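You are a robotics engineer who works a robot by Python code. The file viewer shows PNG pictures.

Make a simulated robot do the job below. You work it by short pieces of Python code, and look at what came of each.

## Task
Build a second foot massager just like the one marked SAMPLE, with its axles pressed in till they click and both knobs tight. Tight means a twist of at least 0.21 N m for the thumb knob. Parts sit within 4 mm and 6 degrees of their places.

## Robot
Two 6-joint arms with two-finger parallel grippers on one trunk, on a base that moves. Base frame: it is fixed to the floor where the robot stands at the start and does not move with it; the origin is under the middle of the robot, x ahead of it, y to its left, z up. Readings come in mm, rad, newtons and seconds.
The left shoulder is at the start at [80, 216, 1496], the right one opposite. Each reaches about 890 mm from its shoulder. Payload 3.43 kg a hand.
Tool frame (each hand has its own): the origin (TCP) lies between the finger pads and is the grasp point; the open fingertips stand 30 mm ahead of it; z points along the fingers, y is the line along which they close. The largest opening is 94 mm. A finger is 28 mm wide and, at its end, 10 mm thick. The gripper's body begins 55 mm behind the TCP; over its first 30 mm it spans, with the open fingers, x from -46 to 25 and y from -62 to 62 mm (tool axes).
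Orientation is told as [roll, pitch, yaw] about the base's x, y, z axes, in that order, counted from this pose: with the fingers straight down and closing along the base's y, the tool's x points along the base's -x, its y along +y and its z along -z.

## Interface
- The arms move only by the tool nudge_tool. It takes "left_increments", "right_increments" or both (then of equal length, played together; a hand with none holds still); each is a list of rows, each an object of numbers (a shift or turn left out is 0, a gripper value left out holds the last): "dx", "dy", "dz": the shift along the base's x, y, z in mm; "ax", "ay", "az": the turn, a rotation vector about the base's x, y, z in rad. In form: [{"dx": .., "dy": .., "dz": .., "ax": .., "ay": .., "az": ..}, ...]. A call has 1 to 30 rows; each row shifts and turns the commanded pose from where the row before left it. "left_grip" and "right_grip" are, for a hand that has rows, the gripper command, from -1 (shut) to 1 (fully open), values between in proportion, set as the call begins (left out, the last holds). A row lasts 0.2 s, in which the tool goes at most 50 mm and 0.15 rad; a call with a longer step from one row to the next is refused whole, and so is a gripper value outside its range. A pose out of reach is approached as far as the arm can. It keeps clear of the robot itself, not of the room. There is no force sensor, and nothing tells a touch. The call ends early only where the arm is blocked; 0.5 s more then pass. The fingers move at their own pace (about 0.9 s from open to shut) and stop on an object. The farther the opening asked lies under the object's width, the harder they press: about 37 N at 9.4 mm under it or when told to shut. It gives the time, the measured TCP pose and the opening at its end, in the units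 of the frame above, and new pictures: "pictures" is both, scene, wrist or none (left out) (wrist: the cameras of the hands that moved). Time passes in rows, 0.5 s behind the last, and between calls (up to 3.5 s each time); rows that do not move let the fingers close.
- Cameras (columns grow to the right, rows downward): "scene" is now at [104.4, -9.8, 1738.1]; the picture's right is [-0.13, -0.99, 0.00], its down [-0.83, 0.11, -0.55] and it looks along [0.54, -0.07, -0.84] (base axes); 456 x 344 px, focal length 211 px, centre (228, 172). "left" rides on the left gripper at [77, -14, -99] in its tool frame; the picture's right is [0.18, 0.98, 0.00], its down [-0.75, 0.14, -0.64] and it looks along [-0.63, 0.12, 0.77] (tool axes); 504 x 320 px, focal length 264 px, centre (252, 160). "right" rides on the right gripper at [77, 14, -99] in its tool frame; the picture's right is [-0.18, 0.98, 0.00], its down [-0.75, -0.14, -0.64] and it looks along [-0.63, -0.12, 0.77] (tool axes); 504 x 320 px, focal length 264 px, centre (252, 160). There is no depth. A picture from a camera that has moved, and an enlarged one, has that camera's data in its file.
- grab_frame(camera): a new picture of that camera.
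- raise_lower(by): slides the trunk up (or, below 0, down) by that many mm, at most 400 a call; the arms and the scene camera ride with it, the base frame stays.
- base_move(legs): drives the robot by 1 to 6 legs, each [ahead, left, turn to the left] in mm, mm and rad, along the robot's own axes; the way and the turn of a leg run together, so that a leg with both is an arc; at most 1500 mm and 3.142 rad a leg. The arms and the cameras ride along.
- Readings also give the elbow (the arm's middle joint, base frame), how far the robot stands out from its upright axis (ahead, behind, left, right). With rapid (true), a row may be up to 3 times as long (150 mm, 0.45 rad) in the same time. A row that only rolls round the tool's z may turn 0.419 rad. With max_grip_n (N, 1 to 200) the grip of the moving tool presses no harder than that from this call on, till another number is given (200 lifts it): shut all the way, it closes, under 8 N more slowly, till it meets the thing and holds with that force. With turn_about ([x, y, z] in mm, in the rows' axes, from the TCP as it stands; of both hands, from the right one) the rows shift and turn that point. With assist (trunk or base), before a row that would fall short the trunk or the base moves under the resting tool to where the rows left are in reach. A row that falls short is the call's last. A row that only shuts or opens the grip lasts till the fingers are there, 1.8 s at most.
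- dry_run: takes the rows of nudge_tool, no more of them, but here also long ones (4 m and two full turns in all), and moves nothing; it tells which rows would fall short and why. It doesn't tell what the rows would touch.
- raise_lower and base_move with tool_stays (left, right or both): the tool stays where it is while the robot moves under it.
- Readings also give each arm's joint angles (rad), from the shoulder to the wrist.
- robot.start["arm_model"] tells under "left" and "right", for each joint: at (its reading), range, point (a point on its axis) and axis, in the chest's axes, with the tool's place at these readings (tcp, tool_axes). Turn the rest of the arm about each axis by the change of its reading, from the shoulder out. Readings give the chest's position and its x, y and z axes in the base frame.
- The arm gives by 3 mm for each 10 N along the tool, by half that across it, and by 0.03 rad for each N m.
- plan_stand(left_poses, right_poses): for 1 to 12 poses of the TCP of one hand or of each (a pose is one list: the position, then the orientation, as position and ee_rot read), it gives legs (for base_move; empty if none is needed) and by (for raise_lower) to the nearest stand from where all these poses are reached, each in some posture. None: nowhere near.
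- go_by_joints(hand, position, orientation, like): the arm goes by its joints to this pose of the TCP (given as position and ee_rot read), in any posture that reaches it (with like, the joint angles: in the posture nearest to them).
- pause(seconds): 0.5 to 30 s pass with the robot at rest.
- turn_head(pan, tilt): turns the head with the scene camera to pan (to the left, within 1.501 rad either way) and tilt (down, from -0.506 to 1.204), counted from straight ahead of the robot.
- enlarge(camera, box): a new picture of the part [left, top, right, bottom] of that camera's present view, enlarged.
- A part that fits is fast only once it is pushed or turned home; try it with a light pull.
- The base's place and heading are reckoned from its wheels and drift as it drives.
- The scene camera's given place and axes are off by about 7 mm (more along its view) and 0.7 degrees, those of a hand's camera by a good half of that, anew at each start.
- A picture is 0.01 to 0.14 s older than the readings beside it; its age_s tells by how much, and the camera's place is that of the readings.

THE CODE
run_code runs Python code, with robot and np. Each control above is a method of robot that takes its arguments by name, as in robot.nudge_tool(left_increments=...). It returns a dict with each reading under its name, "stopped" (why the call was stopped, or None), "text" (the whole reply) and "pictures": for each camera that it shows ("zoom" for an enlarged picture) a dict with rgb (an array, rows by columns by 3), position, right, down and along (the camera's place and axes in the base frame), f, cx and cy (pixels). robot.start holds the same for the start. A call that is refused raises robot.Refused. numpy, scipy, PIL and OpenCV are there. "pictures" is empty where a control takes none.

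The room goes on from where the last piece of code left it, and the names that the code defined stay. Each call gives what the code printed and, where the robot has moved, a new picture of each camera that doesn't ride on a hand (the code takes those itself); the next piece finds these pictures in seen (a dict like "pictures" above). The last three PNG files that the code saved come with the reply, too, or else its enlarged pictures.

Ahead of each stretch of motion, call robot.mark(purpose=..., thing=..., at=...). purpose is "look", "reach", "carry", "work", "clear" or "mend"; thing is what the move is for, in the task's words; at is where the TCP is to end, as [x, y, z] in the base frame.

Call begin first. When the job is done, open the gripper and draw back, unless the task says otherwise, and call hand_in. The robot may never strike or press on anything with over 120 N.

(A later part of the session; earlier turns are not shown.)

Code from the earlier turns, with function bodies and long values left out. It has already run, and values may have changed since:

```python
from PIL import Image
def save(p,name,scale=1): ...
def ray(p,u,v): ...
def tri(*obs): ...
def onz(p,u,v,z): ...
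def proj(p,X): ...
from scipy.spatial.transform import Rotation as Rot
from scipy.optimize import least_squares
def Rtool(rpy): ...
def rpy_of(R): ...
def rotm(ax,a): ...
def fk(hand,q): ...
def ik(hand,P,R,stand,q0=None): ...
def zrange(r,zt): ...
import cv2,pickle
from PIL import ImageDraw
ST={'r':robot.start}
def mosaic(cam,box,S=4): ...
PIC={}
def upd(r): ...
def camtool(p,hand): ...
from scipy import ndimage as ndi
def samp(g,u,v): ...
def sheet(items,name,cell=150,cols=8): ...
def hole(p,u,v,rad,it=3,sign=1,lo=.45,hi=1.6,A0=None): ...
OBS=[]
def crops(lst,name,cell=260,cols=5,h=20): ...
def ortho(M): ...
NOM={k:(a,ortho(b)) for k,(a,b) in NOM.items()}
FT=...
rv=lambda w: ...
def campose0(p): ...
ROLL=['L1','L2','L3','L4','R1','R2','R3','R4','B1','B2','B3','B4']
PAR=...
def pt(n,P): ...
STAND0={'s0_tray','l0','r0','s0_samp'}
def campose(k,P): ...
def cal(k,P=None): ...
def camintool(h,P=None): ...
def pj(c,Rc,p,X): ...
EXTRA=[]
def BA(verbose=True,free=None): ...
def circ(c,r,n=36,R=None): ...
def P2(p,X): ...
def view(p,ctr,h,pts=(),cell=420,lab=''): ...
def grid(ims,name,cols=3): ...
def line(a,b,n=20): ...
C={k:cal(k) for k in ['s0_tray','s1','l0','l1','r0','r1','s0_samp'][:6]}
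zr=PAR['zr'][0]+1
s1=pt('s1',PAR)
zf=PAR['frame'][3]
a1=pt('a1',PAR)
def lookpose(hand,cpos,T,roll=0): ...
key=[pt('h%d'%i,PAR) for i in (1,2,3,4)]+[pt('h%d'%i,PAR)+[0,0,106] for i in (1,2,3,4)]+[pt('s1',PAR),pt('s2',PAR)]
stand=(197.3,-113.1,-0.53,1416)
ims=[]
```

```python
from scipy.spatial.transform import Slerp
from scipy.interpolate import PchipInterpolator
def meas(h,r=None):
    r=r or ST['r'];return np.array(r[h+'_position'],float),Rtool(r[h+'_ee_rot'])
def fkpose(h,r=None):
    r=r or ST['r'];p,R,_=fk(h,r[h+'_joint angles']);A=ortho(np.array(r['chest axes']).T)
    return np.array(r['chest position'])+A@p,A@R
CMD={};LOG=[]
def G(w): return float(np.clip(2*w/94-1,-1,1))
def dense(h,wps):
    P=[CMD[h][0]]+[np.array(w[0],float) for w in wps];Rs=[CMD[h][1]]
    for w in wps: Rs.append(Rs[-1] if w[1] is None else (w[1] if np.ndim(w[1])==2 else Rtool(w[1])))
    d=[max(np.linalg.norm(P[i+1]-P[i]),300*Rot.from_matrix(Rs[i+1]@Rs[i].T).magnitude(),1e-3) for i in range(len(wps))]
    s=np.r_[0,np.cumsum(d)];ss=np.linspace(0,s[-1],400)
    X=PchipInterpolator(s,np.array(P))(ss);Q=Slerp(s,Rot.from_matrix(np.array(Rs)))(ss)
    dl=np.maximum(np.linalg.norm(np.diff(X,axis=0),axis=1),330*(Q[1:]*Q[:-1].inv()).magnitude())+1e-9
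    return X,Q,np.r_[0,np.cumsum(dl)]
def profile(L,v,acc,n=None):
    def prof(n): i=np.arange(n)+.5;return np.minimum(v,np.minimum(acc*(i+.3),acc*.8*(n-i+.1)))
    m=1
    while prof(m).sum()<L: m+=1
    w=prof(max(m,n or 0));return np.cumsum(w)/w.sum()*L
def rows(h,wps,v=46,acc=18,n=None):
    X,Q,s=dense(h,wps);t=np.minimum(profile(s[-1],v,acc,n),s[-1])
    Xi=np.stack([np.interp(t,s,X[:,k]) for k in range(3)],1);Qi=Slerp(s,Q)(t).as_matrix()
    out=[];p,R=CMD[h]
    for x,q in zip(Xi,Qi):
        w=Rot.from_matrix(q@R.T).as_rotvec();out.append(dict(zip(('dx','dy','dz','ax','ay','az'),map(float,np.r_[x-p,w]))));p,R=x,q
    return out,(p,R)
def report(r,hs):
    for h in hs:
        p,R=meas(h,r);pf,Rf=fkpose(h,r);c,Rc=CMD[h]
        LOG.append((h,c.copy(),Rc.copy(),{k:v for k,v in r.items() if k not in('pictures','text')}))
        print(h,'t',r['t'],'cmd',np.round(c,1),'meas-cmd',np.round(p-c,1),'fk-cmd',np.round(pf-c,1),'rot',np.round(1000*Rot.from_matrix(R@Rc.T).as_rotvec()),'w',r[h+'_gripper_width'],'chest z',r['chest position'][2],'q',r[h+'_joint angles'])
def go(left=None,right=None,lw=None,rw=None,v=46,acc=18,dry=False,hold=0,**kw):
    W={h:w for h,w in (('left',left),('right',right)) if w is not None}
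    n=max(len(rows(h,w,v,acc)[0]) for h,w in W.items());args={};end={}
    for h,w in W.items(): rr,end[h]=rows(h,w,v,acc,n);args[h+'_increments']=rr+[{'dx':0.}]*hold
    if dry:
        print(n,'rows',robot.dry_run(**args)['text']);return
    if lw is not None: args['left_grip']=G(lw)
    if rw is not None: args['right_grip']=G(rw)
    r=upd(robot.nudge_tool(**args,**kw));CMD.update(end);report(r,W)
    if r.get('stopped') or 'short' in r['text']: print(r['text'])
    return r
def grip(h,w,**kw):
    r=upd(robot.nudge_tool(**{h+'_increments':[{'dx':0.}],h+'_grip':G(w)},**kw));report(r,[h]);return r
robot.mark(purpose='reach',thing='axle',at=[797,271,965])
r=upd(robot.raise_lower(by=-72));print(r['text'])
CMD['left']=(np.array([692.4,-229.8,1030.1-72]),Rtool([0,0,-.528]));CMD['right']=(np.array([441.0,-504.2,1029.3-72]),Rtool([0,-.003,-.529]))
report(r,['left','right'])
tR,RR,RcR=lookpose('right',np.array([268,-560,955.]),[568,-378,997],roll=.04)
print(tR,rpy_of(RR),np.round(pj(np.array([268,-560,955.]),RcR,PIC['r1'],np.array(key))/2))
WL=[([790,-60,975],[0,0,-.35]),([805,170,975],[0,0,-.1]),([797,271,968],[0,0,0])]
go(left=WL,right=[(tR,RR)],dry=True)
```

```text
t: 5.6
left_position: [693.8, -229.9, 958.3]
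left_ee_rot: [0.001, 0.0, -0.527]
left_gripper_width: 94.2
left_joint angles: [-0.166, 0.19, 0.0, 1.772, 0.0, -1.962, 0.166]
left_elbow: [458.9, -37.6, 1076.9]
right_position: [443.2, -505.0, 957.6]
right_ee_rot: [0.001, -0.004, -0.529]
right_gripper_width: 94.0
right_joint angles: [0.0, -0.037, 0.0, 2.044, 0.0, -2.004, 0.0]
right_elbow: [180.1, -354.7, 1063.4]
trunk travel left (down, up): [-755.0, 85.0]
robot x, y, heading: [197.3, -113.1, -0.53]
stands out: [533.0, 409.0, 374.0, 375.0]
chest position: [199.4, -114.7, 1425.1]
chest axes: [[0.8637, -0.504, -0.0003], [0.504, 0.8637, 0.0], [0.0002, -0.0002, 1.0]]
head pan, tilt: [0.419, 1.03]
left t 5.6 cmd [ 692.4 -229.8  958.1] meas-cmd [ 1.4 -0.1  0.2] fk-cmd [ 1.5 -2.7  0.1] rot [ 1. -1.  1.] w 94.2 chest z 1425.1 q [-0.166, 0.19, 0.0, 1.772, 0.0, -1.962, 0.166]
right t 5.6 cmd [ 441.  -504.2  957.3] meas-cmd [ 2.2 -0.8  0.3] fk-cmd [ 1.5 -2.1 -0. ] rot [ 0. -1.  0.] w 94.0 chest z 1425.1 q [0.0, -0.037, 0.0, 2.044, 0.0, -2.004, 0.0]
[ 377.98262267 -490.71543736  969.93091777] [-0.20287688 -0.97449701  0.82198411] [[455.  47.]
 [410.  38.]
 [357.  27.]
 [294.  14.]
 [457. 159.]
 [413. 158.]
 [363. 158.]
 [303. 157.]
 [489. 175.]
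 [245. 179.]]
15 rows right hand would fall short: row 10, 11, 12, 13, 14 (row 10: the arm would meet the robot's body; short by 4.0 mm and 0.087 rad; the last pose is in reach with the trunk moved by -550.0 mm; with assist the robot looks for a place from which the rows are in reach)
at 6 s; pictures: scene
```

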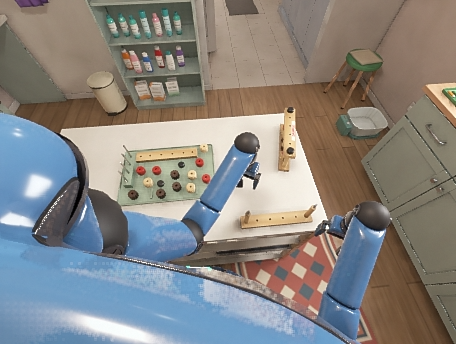

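```python
stand=(197.3,-113.1,-0.53,1424.5)
def dry1(h,t,R):
    p,Rc=CMD[h];w=Rot.from_matrix(R@Rc.T).as_rotvec()
    return robot.dry_run(**{h+'_increments':[dict(zip(('dx','dy','dz','ax','ay','az'),map(float,np.r_[np.array(t)-p,w])))]})['text']
mask=Image.new('L',(1512,960),0);d=ImageDraw.Draw(mask)
d.polygon([(508,370),(555,476),(535,555),(495,720),(200,780),(260,700),(385,478),(455,378)],fill=255);d.polygon([(1023,283),(1019,410),(1043,485),(1105,650),(1420,660),(1340,578),(1175,360),(1085,280)],fill=255);d.polygon([(200,780),(270,742),(1260,638),(1420,660),(1420,960),(200,960)],fill=255)
mk=np.array(mask)>0;mk[0]=mk[-1]=True;mk[:,0]=mk[:,-1]=True;DT=ndi.distance_transform_edt(~mk)
def margin(cpos,Rc,pts):
    q=pj(np.array(cpos,float),Rc,PIC['r1'],np.array(pts));u=np.clip(q[:,0],0,1511).astype(int);v=np.clip(q[:,1],0,959).astype(int);return DT[v,u]
key2=key+[k+[0,0,25] for k in key[4:8]]
for bear in (35,42,50,58):
  for dist in (310,360):
    for zc in (955,1000,1040):
        b=np.radians(bear);cpos=np.array([568-dist*np.cos(b),-363-dist*np.sin(b),zc]);best=None
        for dy in range(-60,30,6):
          for tz in range(900,1010,6):
            for roll in (-.2,-.1,0,.1):
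                t,R,Rc=lookpose('right',cpos,[568,-363+dy,tz],roll);m=margin(cpos,Rc,key2).min()
                if best is None or m>best[0]: best=(m,t,R,dy,tz,roll)
        print(bear,dist,zc,round(best[0]),np.round(best[1]),np.round(rpy_of(best[2]),2),best[3:],dry1('right',best[1],best[2])[:120])
```

```text
35 310 955 26 [ 420. -464.  953.] [-0.48 -0.77  1.09] (0, 954, -0.2) right hand would fall short: row 1 (row 1: the arm would meet the robot's body; short by 5.0 mm and 0.192 rad; the last 
35 310 1000 48 [ 420. -467.  982.] [-0.41 -0.66  1.02] (-6, 960, -0.2) every row is in reach
35 310 1040 63 [ 418. -468. 1008.] [-0.35 -0.56  0.99] (-6, 966, -0.2) every row is in reach
35 360 955 42 [ 377. -490.  962.] [-0.52 -0.83  1.15] (12, 978, -0.2) right hand would fall short: row 1 (row 1: the arm would meet the robot's body; short by 25.0 mm and 0.628 rad; no clear
35 360 1000 57 [ 376. -489.  989.] [-0.44 -0.71  1.1 ] (18, 972, -0.2) right hand would fall short: row 1 (row 1: the arm would meet the robot's body; short by 20.0 mm and 0.436 rad; no clear
35 360 1040 75 [ 376. -493. 1017.] [-0.39 -0.62  1.04] (6, 978, -0.2) right hand would fall short: row 1 (row 1: the arm would meet the robot's body; short by 12.0 mm and 0.209 rad; no clear
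42 310 955 27 [ 432. -480.  953.] [-0.48 -0.77  1.22] (6, 954, -0.2) every row is in reach
42 310 1000 45 [ 431. -481.  980.] [-0.4  -0.64  1.17] (6, 954, -0.2) every row is in reach
42 310 1040 70 [ 431. -486. 1006.] [-0.35 -0.54  1.11] (-6, 960, -0.2) every row is in reach
42 360 955 49 [ 401. -520.  963.] [-0.53 -0.83  1.19] (-24, 978, -0.2) every row is in reach
42 360 1000 63 [ 401. -520.  991.] [-0.44 -0.72  1.13] (-24, 978, -0.2) every row is in reach
42 360 1040 82 [ 398. -520. 1016.] [-0.38 -0.62  1.11] (-18, 978, -0.2) every row is in reach
50 310 955 42 [ 463. -513.  931.] [-0.15 -0.67  0.96] (-60, 906, 0) every row is in reach
50 310 1000 53 [ 458. -507.  981.] [-0.4  -0.65  1.22] (-36, 960, -0.2) every row is in reach
50 310 1040 76 [ 454. -508. 1004.] [-0.34 -0.53  1.2 ] (-30, 960, -0.2) every row is in reach
50 360 955 72 [ 430. -549.  934.] [-0.16 -0.7   0.99] (-60, 906, 0) every row is in reach
50 360 1000 78 [ 424. -543.  986.] [-0.42 -0.68  1.25] (-30, 966, -0.2) every row is in reach
50 360 1040 97 [ 422. -543. 1013.] [-0.37 -0.6   1.24] (-24, 972, -0.2) every row is in reach
58 310 955 72 [ 483. -525.  930.] [-0.02 -0.69  1.03] (-60, 906, 0.1) every row is in reach
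58 310 1000 78 [ 482. -523.  977.] [-0.27 -0.66  1.24] (-54, 954, -0.1) every row is in reach
58 310 1040 99 [ 475. -524. 1001.] [-0.33 -0.5   1.33] (-36, 954, -0.2) every row is in reach
58 360 955 97 [ 455. -565.  937.] [-0.03 -0.74  1.06] (-60, 912, 0.1) every row is in reach
58 360 1000 101 [ 454. -564.  983.] [-0.29 -0.7   1.26] (-54, 960, -0.1) every row is in reach
58 360 1040 117 [ 451. -565. 1010.] [-0.25 -0.6   1.25] (-48, 966, -0.1) right hand would fall short: row 1 (row 1: joint 5 at its end (1 is at the shoulder); short by 10.0 mm and 0.209 rad; th
at 6 s; pictures: scene
```

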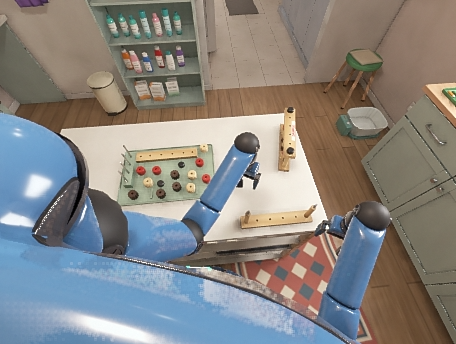

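```python
b=np.radians(42);cposR=np.array([568-360*np.cos(b),-363-360*np.sin(b),955.]);tR,RR,RcR=lookpose('right',cposR,[568,-387,978],-.2)
go(left=WL,right=[(tR,RR)],dry=True)
robot.mark(purpose='reach',thing='axle',at=[797,271,968])
r=go(left=WL,right=[(tR,RR)],lw=34)
PIC['l2']=mosaic('left',[0,0,504,260],3);PIC['r2']=mosaic('right',[110,0,390,200],5)
save(PIC['l2'],'b.png');save(PIC['r2'],'c.png')
```

```text
15 rows every row is in reach
left t 9.0 cmd [797. 271. 968.] meas-cmd [-0.4 -0.7 -2.4] fk-cmd [-0.1 -0.6 -1.7] rot [ 2.  3. -2.] w 34.4 chest z 1425.1 q [1.044, 0.387, 0.0, 1.513, -0.003, -1.902, -0.517]
right t 9.0 cmd [ 400.7 -520.1  962.6] meas-cmd [ 0.6 -1.6 -0.2] fk-cmd [ 1.3 -2.6 -1.2] rot [-0.  1.  2.] w 94.0 chest z 1425.1 q [0.688, -0.201, 0.0, 1.944, 0.969, -1.81, -1.957]
at 9 s; pictures: scene, b.png, c.png
```

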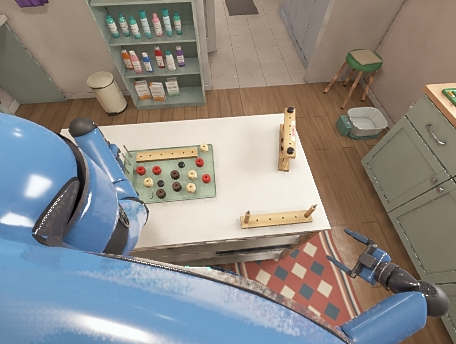

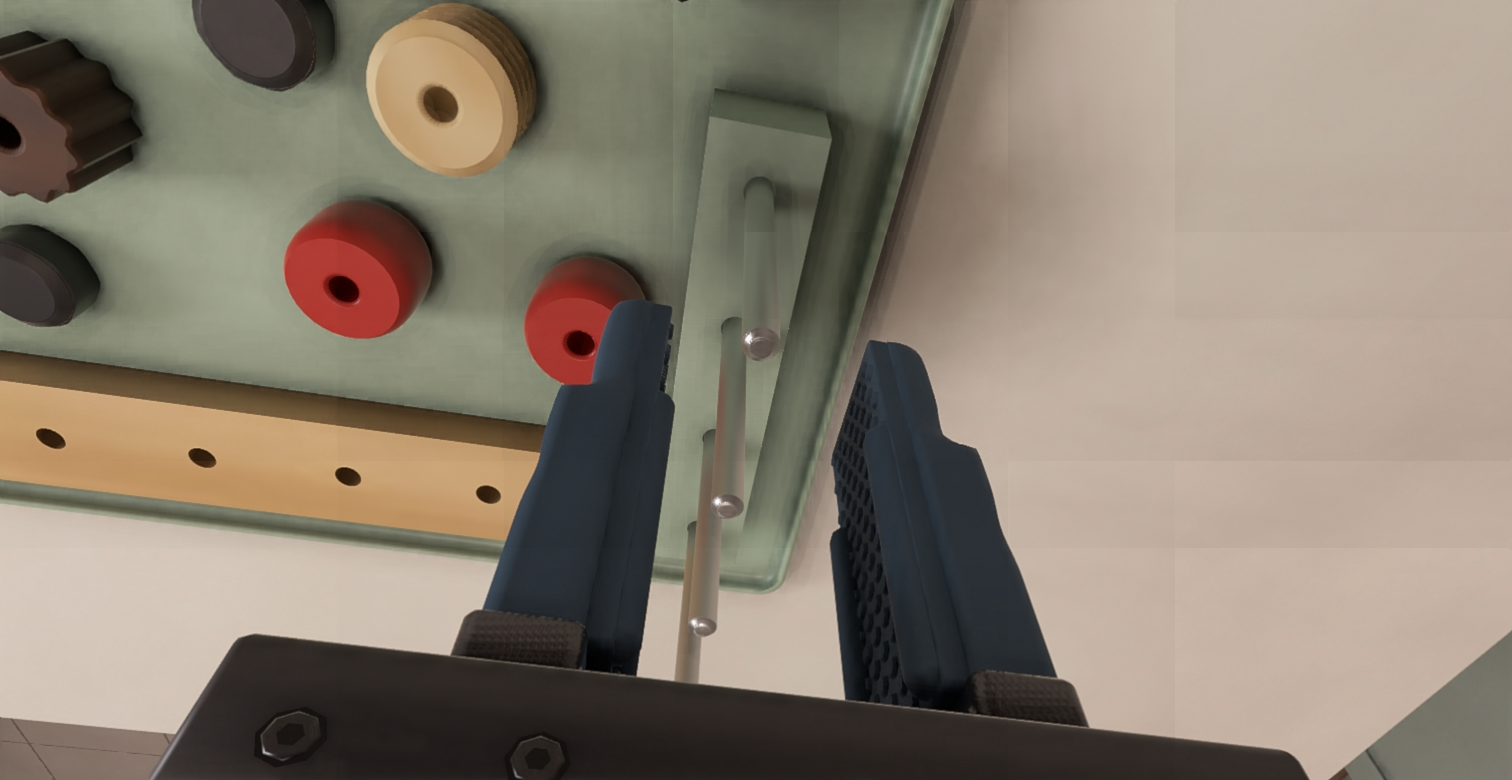

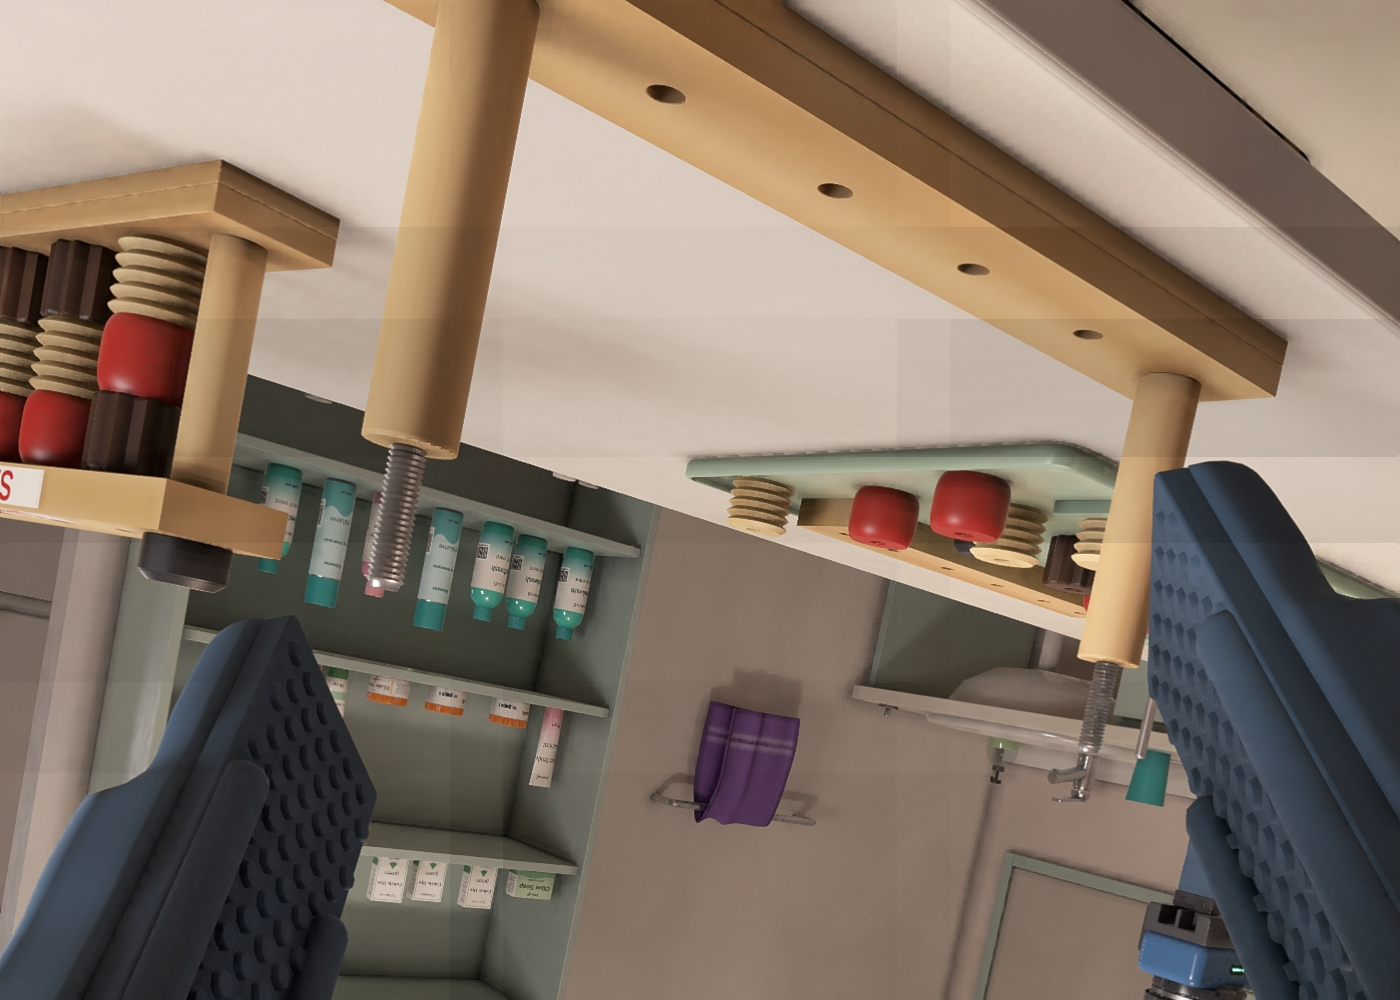

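```python
PIC['r2s']=mosaic('right',[30,20,190,135],6);Image.fromarray(PIC['r2s']['rgb']).rotate(180).save('c.png')
PIC['s2']=mosaic('scene',[130,105,325,240],6)
def auto(k,names,sig=.3,rad=4.4):
    p=cal(k);items=[]
    for n in names:
        X=pt(n,PAR);c=P2(p,X)
        if not(5<c[0]<p['rgb'].shape[1]-5 and 5<c[1]<p['rgb'].shape[0]-5): continue
        J=np.array([P2(p,X+[rad,0,0])-c,P2(p,X+[0,rad,0])-c]).T;w,V=np.linalg.eigh(J@J.T);A0=V@np.diag(np.sqrt(w))@V.T;r_=np.sqrt(w[1])
        # snap to the darkest spot nearby
        g=ndi.gaussian_filter(np.log(p['rgb'].astype(float)@[.6,.3,.1]+25),np.sqrt(w[0])*.6)-ndi.gaussian_filter(np.log(p['rgb'].astype(float)@[.6,.3,.1]+25),r_*1.1)
        h=int(r_*1.1);u0,v0=int(c[0]),int(c[1]);ua,va=max(0,u0-h),max(0,v0-h);sub=g[va:v0+h+1,ua:u0+h+1];j=np.unravel_index(sub.argmin(),sub.shape)
        cc,A,e=hole(p,ua+j[1]+.5,va+j[0]+.5,r_,A0=A0);items.append((p,cc,A,k+' '+n+' %.1f,%.1f'%tuple(cc-c)))
        OBS[:]=[o for o in OBS if not(o[0]==k and o[1]==n)];OBS.append([k,n,cc[0],cc[1],sig*max(1,r_/10),A])
    return items
items=auto('l2',['L1','R1','R2','b1','b2','b3','b4'])+auto('r2',['h1','h2','h3','h4'])+auto('s2',['h1','h2','h3','h4','b2','b3','b4','b5','b6','L1','L2','L3','L4','R2','R3','R4','B2','B3','B4'])
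sheet(items,'a.png',cols=10,cell=130)
crops([('l2',761,345,30),('l2',727,507,30),('l2',703,628,30),('r2',382,588,40),('r2',1089,757,40),('l2',760,190,30),('l2',672,306,30),('l2',868,341,30),('l2',831,461,30),('r2',412,442,70)],'b.png')
```

```text
at 9 s; pictures: c.png, a.png, b.png
```

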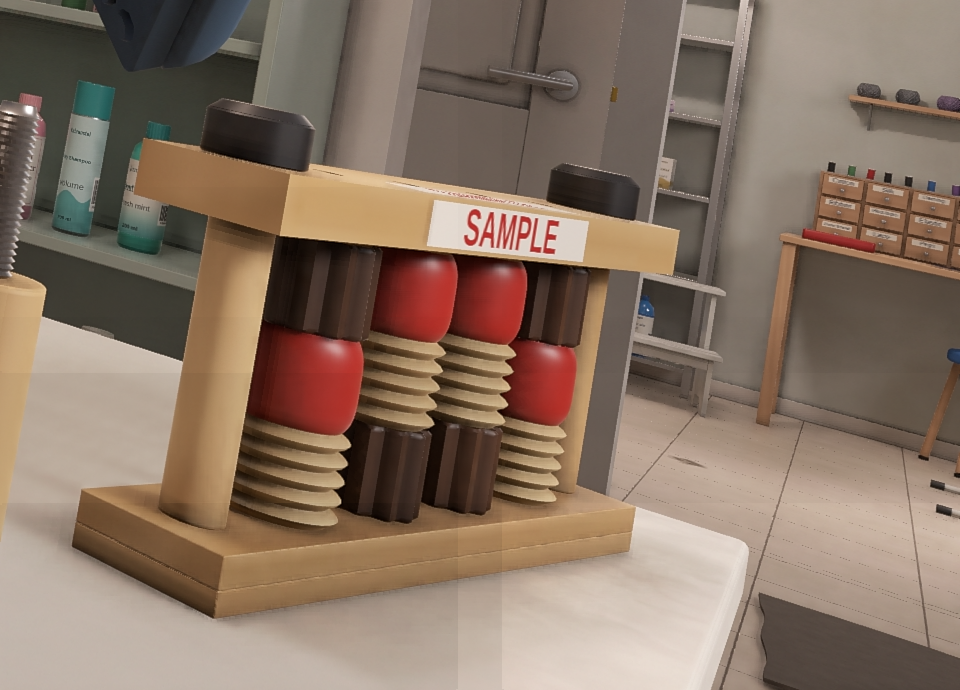

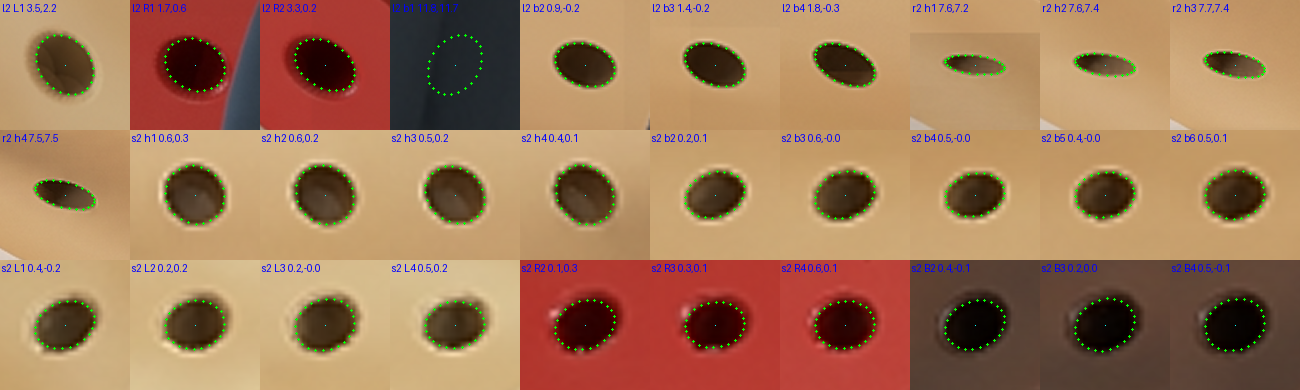

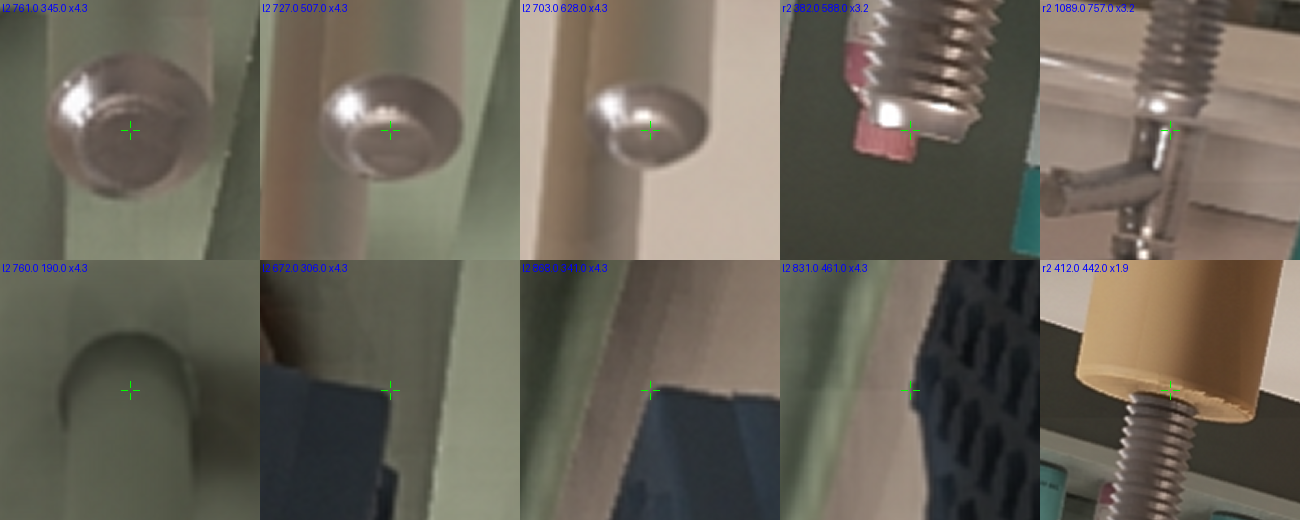

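```python
OBS[:]=[o for o in OBS if not(o[0]=='l2' and o[1]=='b1')]
auto('l2',['b5'])
for k,n,u,v,s in [('l2','a1',761,344,.7),('l2','a2',727.3,506.3,.7),('l2','a3',702.5,626.5,.7),('r2','s2',384,589.5,1),('r2','s1',1089,753,1),('l2','k1',760,191,1),('s1','k1',93,459,.7),('l0','k1',980,366,1)]: OBS.append([k,n,u,v,s,None])
PAR['k1']=np.array([797,271,835.])
SD=BA()
def toolpose(k,P=None):
    h=PIC[k]['cam'];c,Rc=campose(k,P or PAR);ct,Rct=camintool(h,P);R=Rc@Rct.T;return c-R@ct,R
t,R=toolpose('l2');print('tool',t,rpy_of(R),'axle in tool',R.T@(pt('a1',PAR)-t),R.T@(PAR['k1']-t))
c,Rc=camintool('left');print(pj(c,Rc,PIC['l2'],np.array([[PAR['ft'][0],-17.2,PAR['ft'][1]],[PAR['ft'][0],17.2,PAR['ft'][1]],[-PAR['ft'][0],17.2,PAR['ft'][1]]])))
```

```text
rms 0.33 big []
m_scene [-0.4 -4.  -0.3  4.5 -8.  -8.9] +- [1.2 1.5 1.7 1.4 1.3 1.1]
m_left [-0.4 -2.7 -1.1  3.  -2.5 -0.8] +- [0.3 0.9 1.  1.5 1.3 1.2]
m_right [-1.5 -4.  -4.2 -3.4 -2.2 -1.6] +- [0.3 0.9 1.  1.3 1.2 1. ]
w0 [  3.2   4.2 -20.3] +- [0.7 0.9 0.9]
frame [ 567.063 -362.778   -1.573  818.308] +- [0.5 0.5 0.  1.1]
bar [940.829 106.437  -1.562 823.649] +- [0.8 0.7 0.  1.2]
dim [ 54.  126.1 122.8] +- [0.1 0.2 0.3]
zr [834.8] +- [1.2]
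za [922.4] +- [1.3]
ft [13.4 26.5] +- [0.2 1.3]
L1 [789.8 182.1] +- [0.7 0.6]
L2 [809.9 -17.2] +- [0.7 0.5]
L3 [742.9 -10.9] +- [0.6 0.5]
L4 [962.5 -78.4] +- [0.8 0.6]
R1 [857.  222.4] +- [0.8 0.7]
R2 [851.  148.5] +- [0.8 0.6]
R3 [875.8 -53.5] +- [0.7 0.5]
R4 [784.3 -81.6] +- [0.6 0.5]
B1 [734.3 242.2] +- [0.8 0.7]
B2 [727.6 120.9] +- [0.7 0.6]
B3 [819.   62.3] +- [0.7 0.6]
B4 [755.2  51.9] +- [0.6 0.6]
a1 [797.1 271.1] +- [0.8 0.7]
a2 [842.  271.3] +- [0.9 0.7]
a3 [886.9 271.7] +- [1.1 0.8]
a4 [931.8 272. ] +- [1.1 0.8]
e_l0 [ 0.2  0.2  0.3  0.2 -0.5  0.1] +- [0.6 0.6 0.5 0.9 0.9 0.9]
e_l1 [-0.2 -0.2  0.  -0.1  0.4 -0.4] +- [0.5 0.5 0.6 0.9 0.9 0.9]
e_r0 [-0.3 -0.2 -0.  -0.1 -0.9 -0.1] +- [0.6 0.6 0.5 0.9 0.9 0.9]
e_r1 [-0.3  0.4  0.4  0.3  0.   0.3] +- [0.6 0.6 0.5 0.9 0.9 0.9]
e_s0_tray [ 0.2  0.   0.7 -0.4  0.1  0.2] +- [0.8 0.8 0.7 0.8 0.7 0.8]
e_s1 [-0.1 -0.3 -0.3  0.3 -0.1 -0. ] +- [0.7 0.8 0.7 0.7 0.7 0.7]
k1 [797.1 271.3 835.1] +- [0.9 0.8 1.4]
e_l2 [-0.2 -0.1  0.4 -0.   0.1  0.2] +- [0.6 0.6 0.5 0.9 0.9 0.9]
e_r2 [ 0.8 -0.1 -1.2 -0.5  0.6 -0.7] +- [0.7 0.6 0.6 0.9 1.  0.9]
e_s2 [-0.   0.2 -0.3  0.1 -0.   0. ] +- [0.7 0.8 0.7 0.8 0.8 0.7]
tool [796.22872044 270.23481066 966.21259582] [ 0.00254211  0.00230126 -0.00149323] axle in tool [-0.93639009  0.76587236 43.80114019] [ -1.12308289   0.70737702 131.08774591]
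[[674.84819264 306.72757846]
 [866.86774334 338.99801141]
 [830.55197966 455.26898704]]
at 9 s; pictures: none, as the robot has not moved
```

```python
robot.mark(purpose='reach',thing='axle',at=[798,272,914])
go(left=[([797.9,271.9,914],None)],v=25,acc=12)
grip('left',0)
PIC['l3']=mosaic('left',[130,0,380,230],4);save(PIC['l3'],'b.png')
```

```text
left t 10.2 cmd [797.9 271.9 914. ] meas-cmd [0.3 0.3 0.4] fk-cmd [ 1.7 -1.1  0. ] rot [ 4.  3. -2.] w 34.4 chest z 1425.1 q [1.042, 0.374, 0.0, 1.368, -0.003, -1.744, -0.517]
left t 11.3 cmd [797.9 271.9 914. ] meas-cmd [-0.1 -0.2  0.8] fk-cmd [ 1.  -0.8  0.3] rot [ 2.  1. -2.] w 6.8 chest z 1425.1 q [1.044, 0.372, 0.0, 1.372, -0.002, -1.745, -0.517]
at 11 s; pictures: scene, b.png
```

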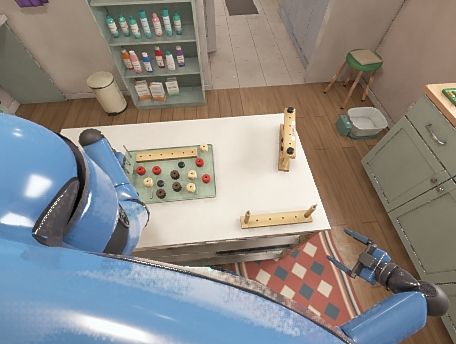

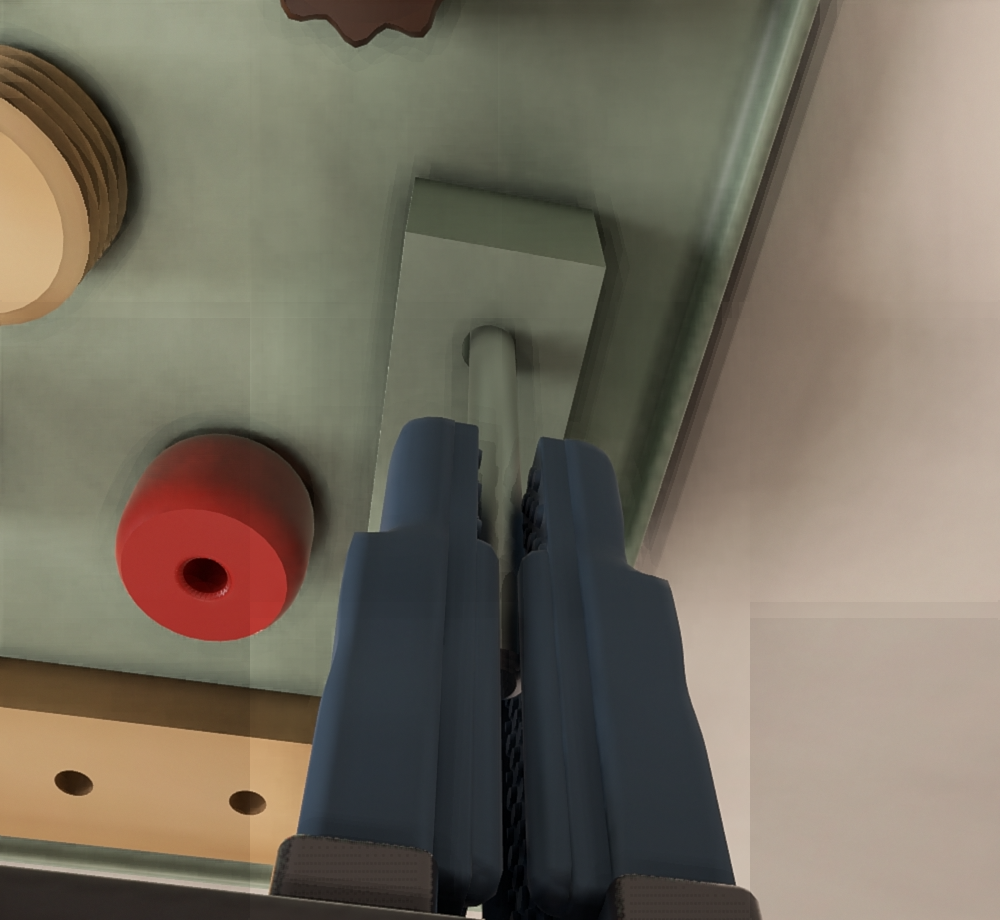

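```python
def seq(h,segs,w=None,dry=False,hold=0,pre=0,**kw):
    c0=CMD[h];rr=[{'dx':0.}]*pre
    for s in segs:
        wps,v,acc=(s+(46,18)[len(s)-1:]) if isinstance(s,tuple) else (s,46,18)
        a,CMD[h]=rows(h,wps,v,acc);rr=rr+a
    end=CMD[h];CMD[h]=c0;rr=rr+[{'dx':0.}]*hold
    t=robot.dry_run(**{h+'_increments':rr})['text']
    if dry or 'every row is in reach' not in t:
        print(len(rr),'rows (not moved):',t);return None
    if w is not None: kw[h+'_grip']=G(w)
    r=upd(robot.nudge_tool(**{h+'_increments':rr},**kw));CMD[h]=end;report(r,[h])
    if r.get('stopped') or 'short' in r['text']: print(r['text'])
    return r
YF=-1.05
def axle_carry(i,z=940,off=(0,0),**kw):
    p=CMD['left'][0];H=pt('h%d'%i,PAR)
    return seq('left',[([([p[0],p[1],p[2]+46],None)],25,16),[([max(p[0]-25,812),150,966],[0,0,-.15]),([810,-10,966],[0,0,-.45]),([735,-215,960],[0,0,-.8]),([H[0]+45,H[1]+10,z+6],[0,0,YF]),([H[0]+off[0],H[1]+off[1],z],[0,0,YF])]],**kw)
robot.mark(purpose='carry',thing='axle',at=[567,-444,938])
r=axle_carry(4,938)
if r:
    PIC['l4']=mosaic('left',[130,0,380,160],5);save(PIC['l4'],'b.png');PIC['r4']=mosaic('right',[170,0,380,160],5);save(PIC['r4'],'c.png')
```

```text
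left t 16.6 cmd [ 566.9 -443.8  938. ] meas-cmd [-0.7 -0.9 -0.5] fk-cmd [-0.3 -2.2 -0.5] rot [-1. -0. -0.] w 6.8 chest z 1425.1 q [-0.665, 0.463, 0.0, 1.302, -0.002, -1.765, 0.143]
at 17 s; pictures: scene, b.png, c.png
```

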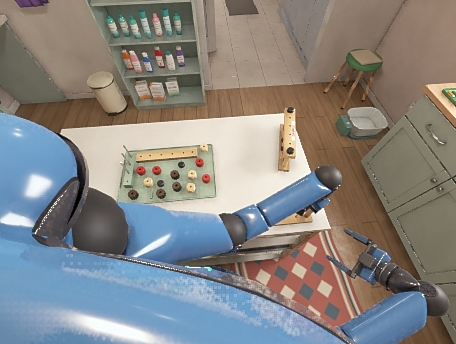

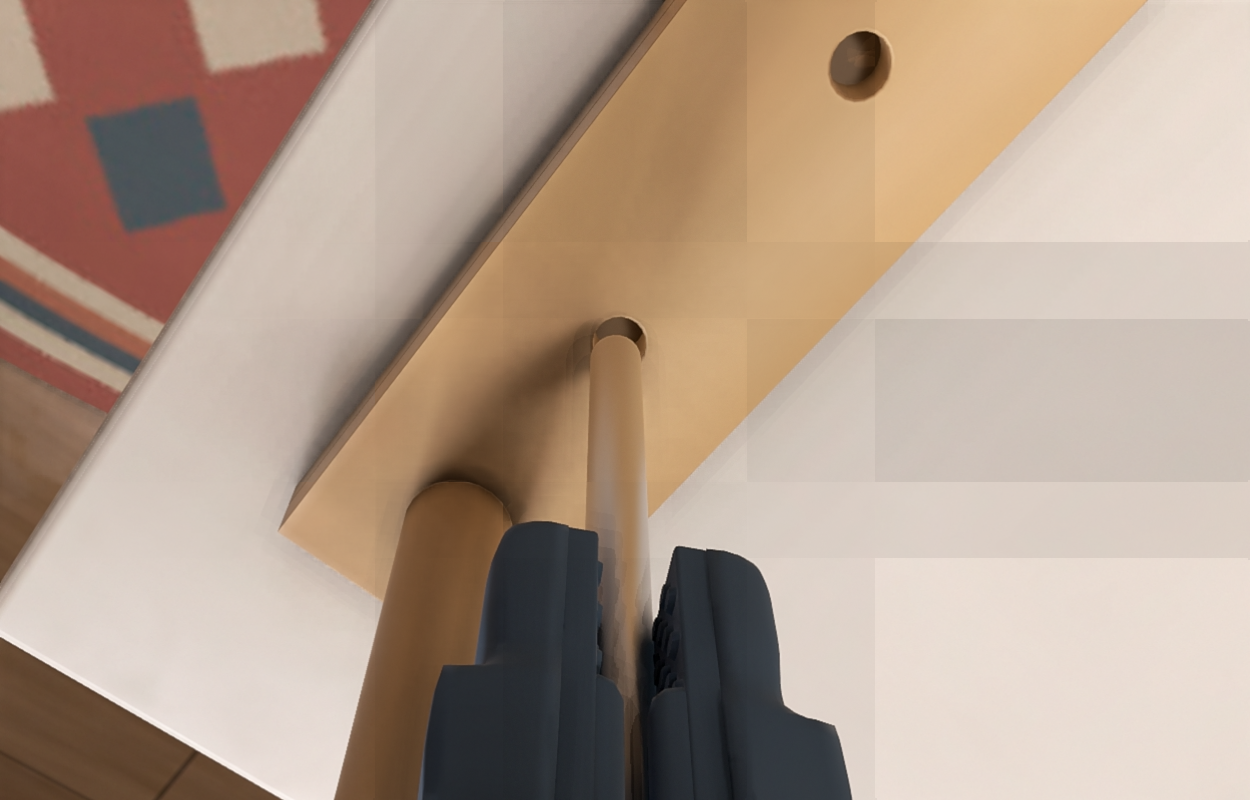

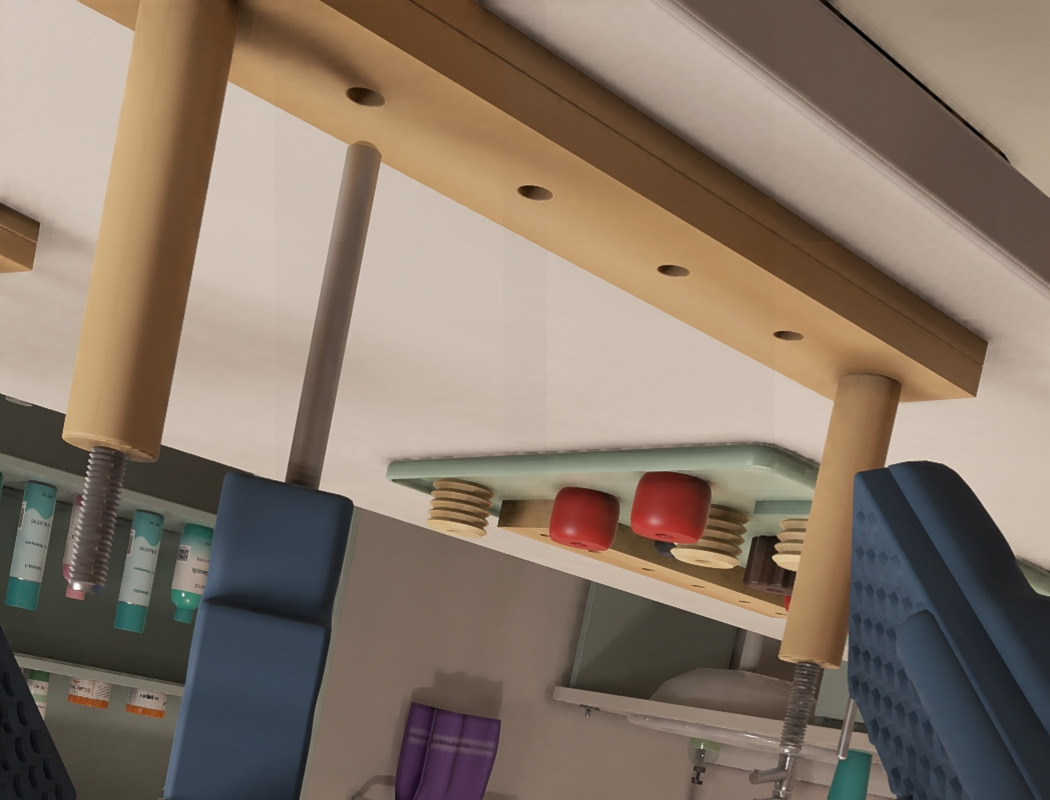

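```python
def addobs(k,n,u,v,s): OBS[:]=[o for o in OBS if not(o[0]==k and o[1]==n)];OBS.append([k,n,u,v,s,None])
def locate(k,names,extra=()):
    it=auto(k,names)
    for n,u,v,s in extra: addobs(k,n,u,v,s)
    keep=OBS[:];OBS[:]=[o for o in OBS if o[0]==k];PAR.setdefault('e_'+k,np.zeros(6));BA(False,free=['e_'+k]);OBS[:]=keep
    return it
def edgeline(p,a,b,search,sm=.8):
    # best straight edge near the pixel segment a-b; returns the shifted end points
    im=np.log(p['rgb'].astype(float)+25);d=(b-a)/np.linalg.norm(b-a);n=np.array([-d[1],d[0]])
    t=np.linspace(0,1,max(20,int(np.linalg.norm(b-a)/2)));s=np.arange(-search-4,search+4.01,.25)
    U=a[0]+(b-a)[0]*t[:,None]+n[0]*s;V=a[1]+(b-a)[1]*t[:,None]+n[1]*s
    g=np.stack([ndi.gaussian_filter1d(samp(im[...,c],U,V),sm*4,axis=1,order=1) for c in range(3)],-1)
    g=np.sqrt(np.linalg.norm(ndi.gaussian_filter1d(g,1,axis=0),axis=-1));best=(-1,)
    os_=np.arange(-search,search+.01,.25)
    for o1 in os_:
        off=o1+(os_[:,None]-o1)*t[None];j=np.clip(np.round((off-s[0])/.25).astype(int),0,len(s)-1);sc=g[np.arange(len(t))[None],j].mean(1);k=sc.argmax()
        if sc[k]>best[0]: best=(sc[k],o1,os_[k])
    return a+n*best[1],b+n*best[2]
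def cylplane(p,A,B,r,search=2.5):
    A=np.array(A,float);B=np.array(B,float);nn=np.cross(B-A,A-p['position']);nn/=np.linalg.norm(nn);N=[];E=[]
    px=search*p['f']/np.linalg.norm(A-p['position'])
    for sg in (1,-1):
        a,b=edgeline(p,P2(p,A+sg*r*nn),P2(p,B+sg*r*nn),px);E.append((a,b))
        m=np.cross(ray(p,*a)[1],ray(p,*b)[1]);m/=np.linalg.norm(m);N.append(m*np.sign(m@nn))
    n=N[0]+N[1];n/=np.linalg.norm(n);M=(A+B)/2
    return n,n@p['position'],abs((N[0]-N[1])@(M-p['position'])),E
def xy_at(planes,z): return np.linalg.solve([q[0][:2] for q in planes],[q[1]-q[0][2]*z for q in planes])
def edgeview(p,ctr,h,E,pts=(),**kw):
    def back(uv): o,d=ray(p,*uv);return o+d*200
    return view(p,ctr,h,[np.vstack([line(back(a),back(b),14) for a,b in E])]+list(pts),**kw)
it=locate('r4',['h1','h2','h3','h4'])+locate('l4',['h3'])
addobs('l4','h4',619.5,344,.8)
SD=BA(False);print({k:np.round(PAR[k],3) for k in('frame','m_left','e_l4','e_r4')})
pl_,pr_=cal('l4'),cal('r4');H=pt('h4',PAR)
ql=cylplane(pl_,H+[0,0,16],H+[0,0,70],4,2);qr=cylplane(pr_,H+[0,0,18],H+[0,0,85],4)
print('dia',ql[2],qr[2],'tip',xy_at([ql,qr],830)-H[:2],'top',xy_at([ql,qr],900)-H[:2],'tool',toolpose('l4')[0]-H)
tip=np.r_[xy_at([ql,qr],830),831]
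grid([edgeview(pl_,H+[0,0,25],18,ql[3],[circ(H,4.4),circ(tip+[0,0,1.5],4)],cell=600),edgeview(pr_,H+[0,0,15],22,qr[3],[circ(H,4.4),circ(tip+[0,0,1.5],4)],cell=600)],'a.png')
```

```text
rms 0.36 big []
rms 0.23 big []
rms 0.34 big []
{'frame': array([ 566.701, -363.1  ,   -1.572,  818.997]), 'm_left': array([-0.386, -2.445, -1.72 ,  3.179, -2.413, -0.846]), 'e_l4': array([-0.005,  0.971, -0.065,  0.389,  0.009,  0.082]), 'e_r4': array([ 0.353, -0.143, -0.725, -0.429,  0.27 , -0.576])}
dia 8.162954151560696 7.899786777182272 tip [-1.93373706  1.22226233] top [-1.88941436  1.42656374] tool [ -1.36513661   0.02094819 118.61686033]
at 17 s; pictures: a.png
```

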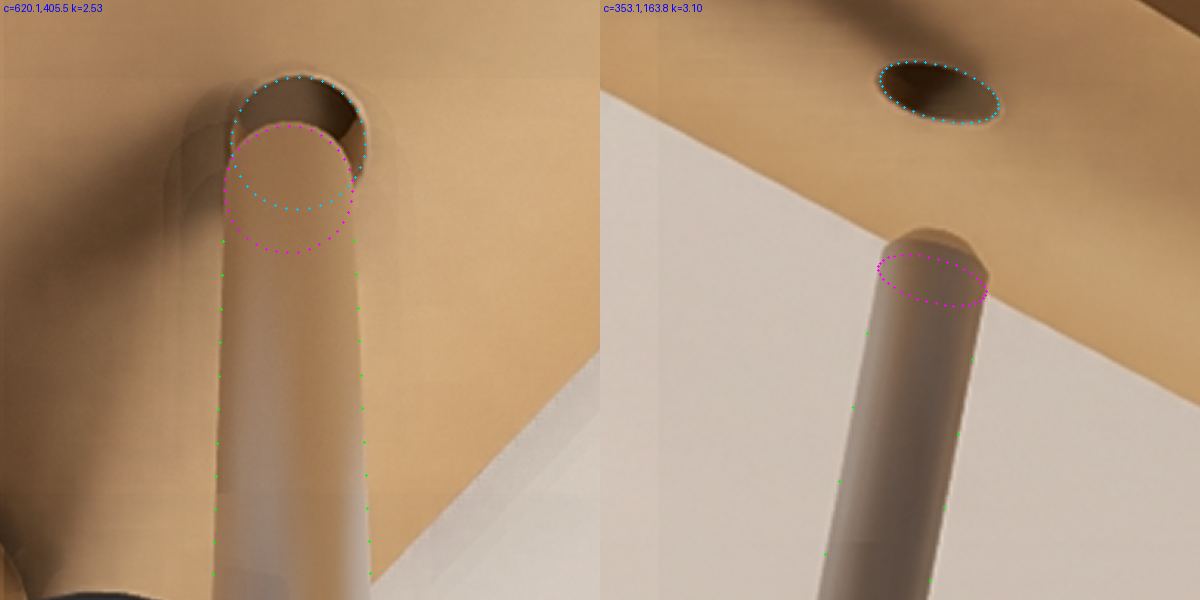

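```python
def rel(h,d): return CMD[h][0]+np.array(d,float)
cnt=[10]
def snapR(box=(170,0,380,160),S=5):
    cnt[0]+=1;k='r%d'%cnt[0];PIC[k]=mosaic('right',list(box),S);return k
def snapL(box=(130,0,380,230),S=4):
    cnt[0]+=1;k='l%d'%cnt[0];PIC[k]=mosaic('left',list(box),S);return k
def shift(ka,kb,u,v,h=25,s=160):
    # image shift of the patch round (u,v) of picture ka in picture kb
    a=cv2.cvtColor(PIC[ka]['rgb'],cv2.COLOR_RGB2GRAY).astype(np.float32);b=cv2.cvtColor(PIC[kb]['rgb'],cv2.COLOR_RGB2GRAY).astype(np.float32)
    u,v=int(u),int(v);T=a[v-h:v+h,u-h:u+h];u0,v0=max(0,u-h-s),max(0,v-h-s);M=cv2.matchTemplate(b[v0:v+h+s,u0:u+h+s],T,cv2.TM_CCOEFF_NORMED)
    j,i=np.unravel_index(M.argmax(),M.shape);f=lambda m:.5*(m[0]-m[2])/(m[0]-2*m[1]+m[2]) if len(m)==3 else 0
    return np.array([u0+i+h-u+f(M[j,i-1:i+2]),v0+j+h-v+f(M[j-1:j+2,i])]),M.max()
def fingerz(ka,kb,X,uv):
    # height change of the finger patch at uv (which lies at about X in ka)
    d,m=shift(ka,kb,*uv,h=45);pa,pb=cal(ka),cal(kb)
    def at(p,q): o,r_=ray(p,*q);t=((np.array(X[:2])-o[:2])@r_[:2])/(r_[:2]@r_[:2]);return o+t*r_
    return np.round(at(pb,np.array(uv)+d)-at(pa,uv),2),round(float(m),2)
robot.mark(purpose='work',thing='axle into the base hole',at=[568.8,-445,915.5])
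r=seq('left',[([(rel('left',[1.9,-1.2,-5]),None),(rel('left',[1.9,-1.2,-22.5]),None)],5,3)])
kr=snapR();kl=snapL();locate(kr,['h1','h2','h3'])
print(fingerz('r4',kr,[555,-452],(268,605)))
save(PIC[kr],'c.png');save(PIC[kl],'b.png')
```

```text
left t 18.1 cmd [ 568.8 -445.   915.5] meas-cmd [ 0.8 -0.4  2.5] fk-cmd [ 0.7 -2.1  2.3] rot [0. 1. 0.] w 6.8 chest z 1425.2 q [-0.66, 0.469, 0.0, 1.23, 0.0, -1.702, 0.138]
rms 0.51 big []
(array([  2.12,  -3.6 , -19.6 ]), 0.96)
at 18 s; pictures: scene, c.png, b.png
```

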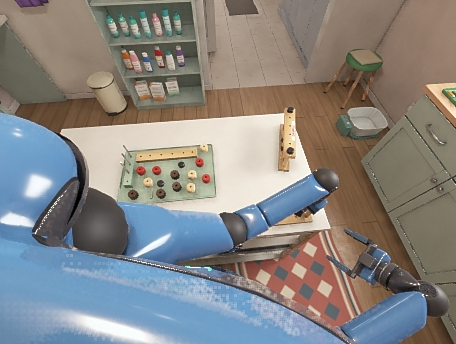

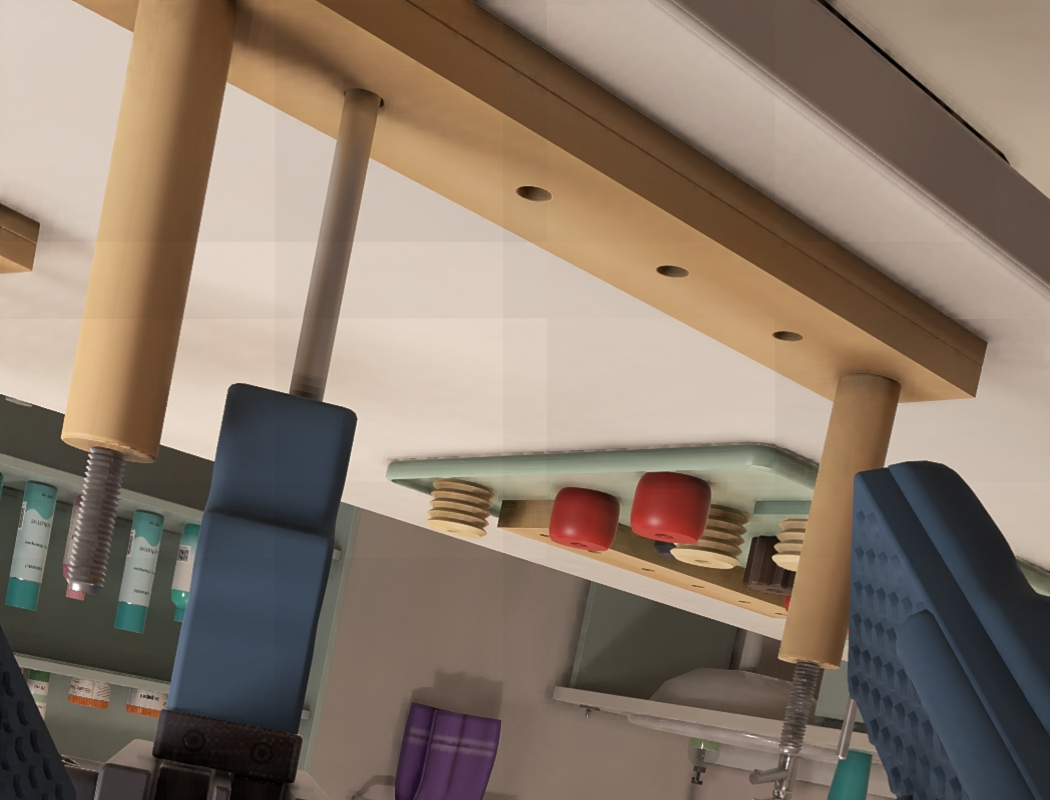

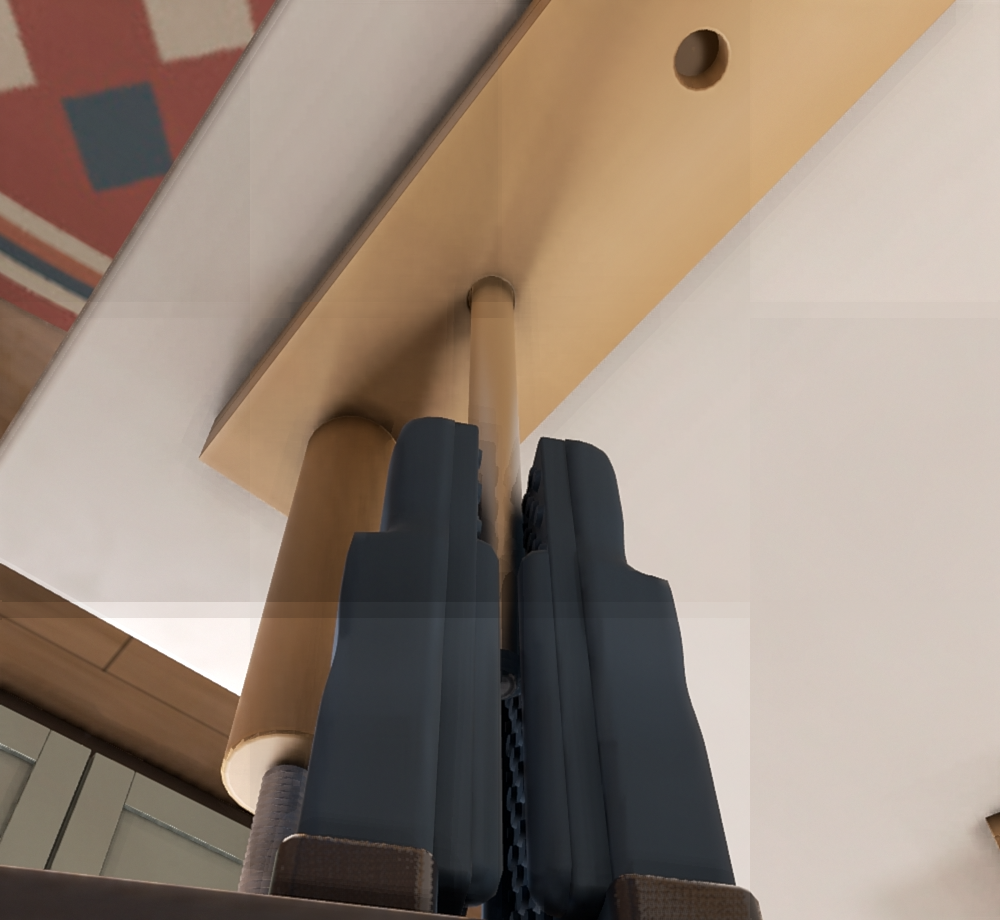

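```python
locate(kl,['h3'],[('h4',491.5,301,1)])
def axlecheck(kl,kr,i,z0=6,z1=52):
    pl_,pr_=cal(kl),cal(kr);H=pt('h%d'%i,PAR)
    ql=cylplane(pl_,H+[0,0,z0+3],H+[0,0,z1-8],4,1.8);qr=cylplane(pr_,H+[0,0,z0],H+[0,0,z1+8],4)
    print('dia',round(ql[2],1),round(qr[2],1),'at hole',np.round(xy_at([ql,qr],H[2])-H[:2],2),'at +90',np.round(xy_at([ql,qr],H[2]+90)-H[:2],2),'tool',np.round(toolpose(kl)[0]-H,1))
    return ql,qr
ql,qr=axlecheck(kl,kr,4)
print(shift('l3',kl,510,680,h=14,s=40))
```

```text
rms 0.69 big []
dia 7.8 7.9 at hole [ 0.57 -0.17] at +90 [ 0.62 -0.09] tool [ 1.3 -1.4 98.8]
(array([ 0.21464594, 40.        ]), np.float32(0.4649631))
at 18 s; pictures: none, as the robot has not moved
```

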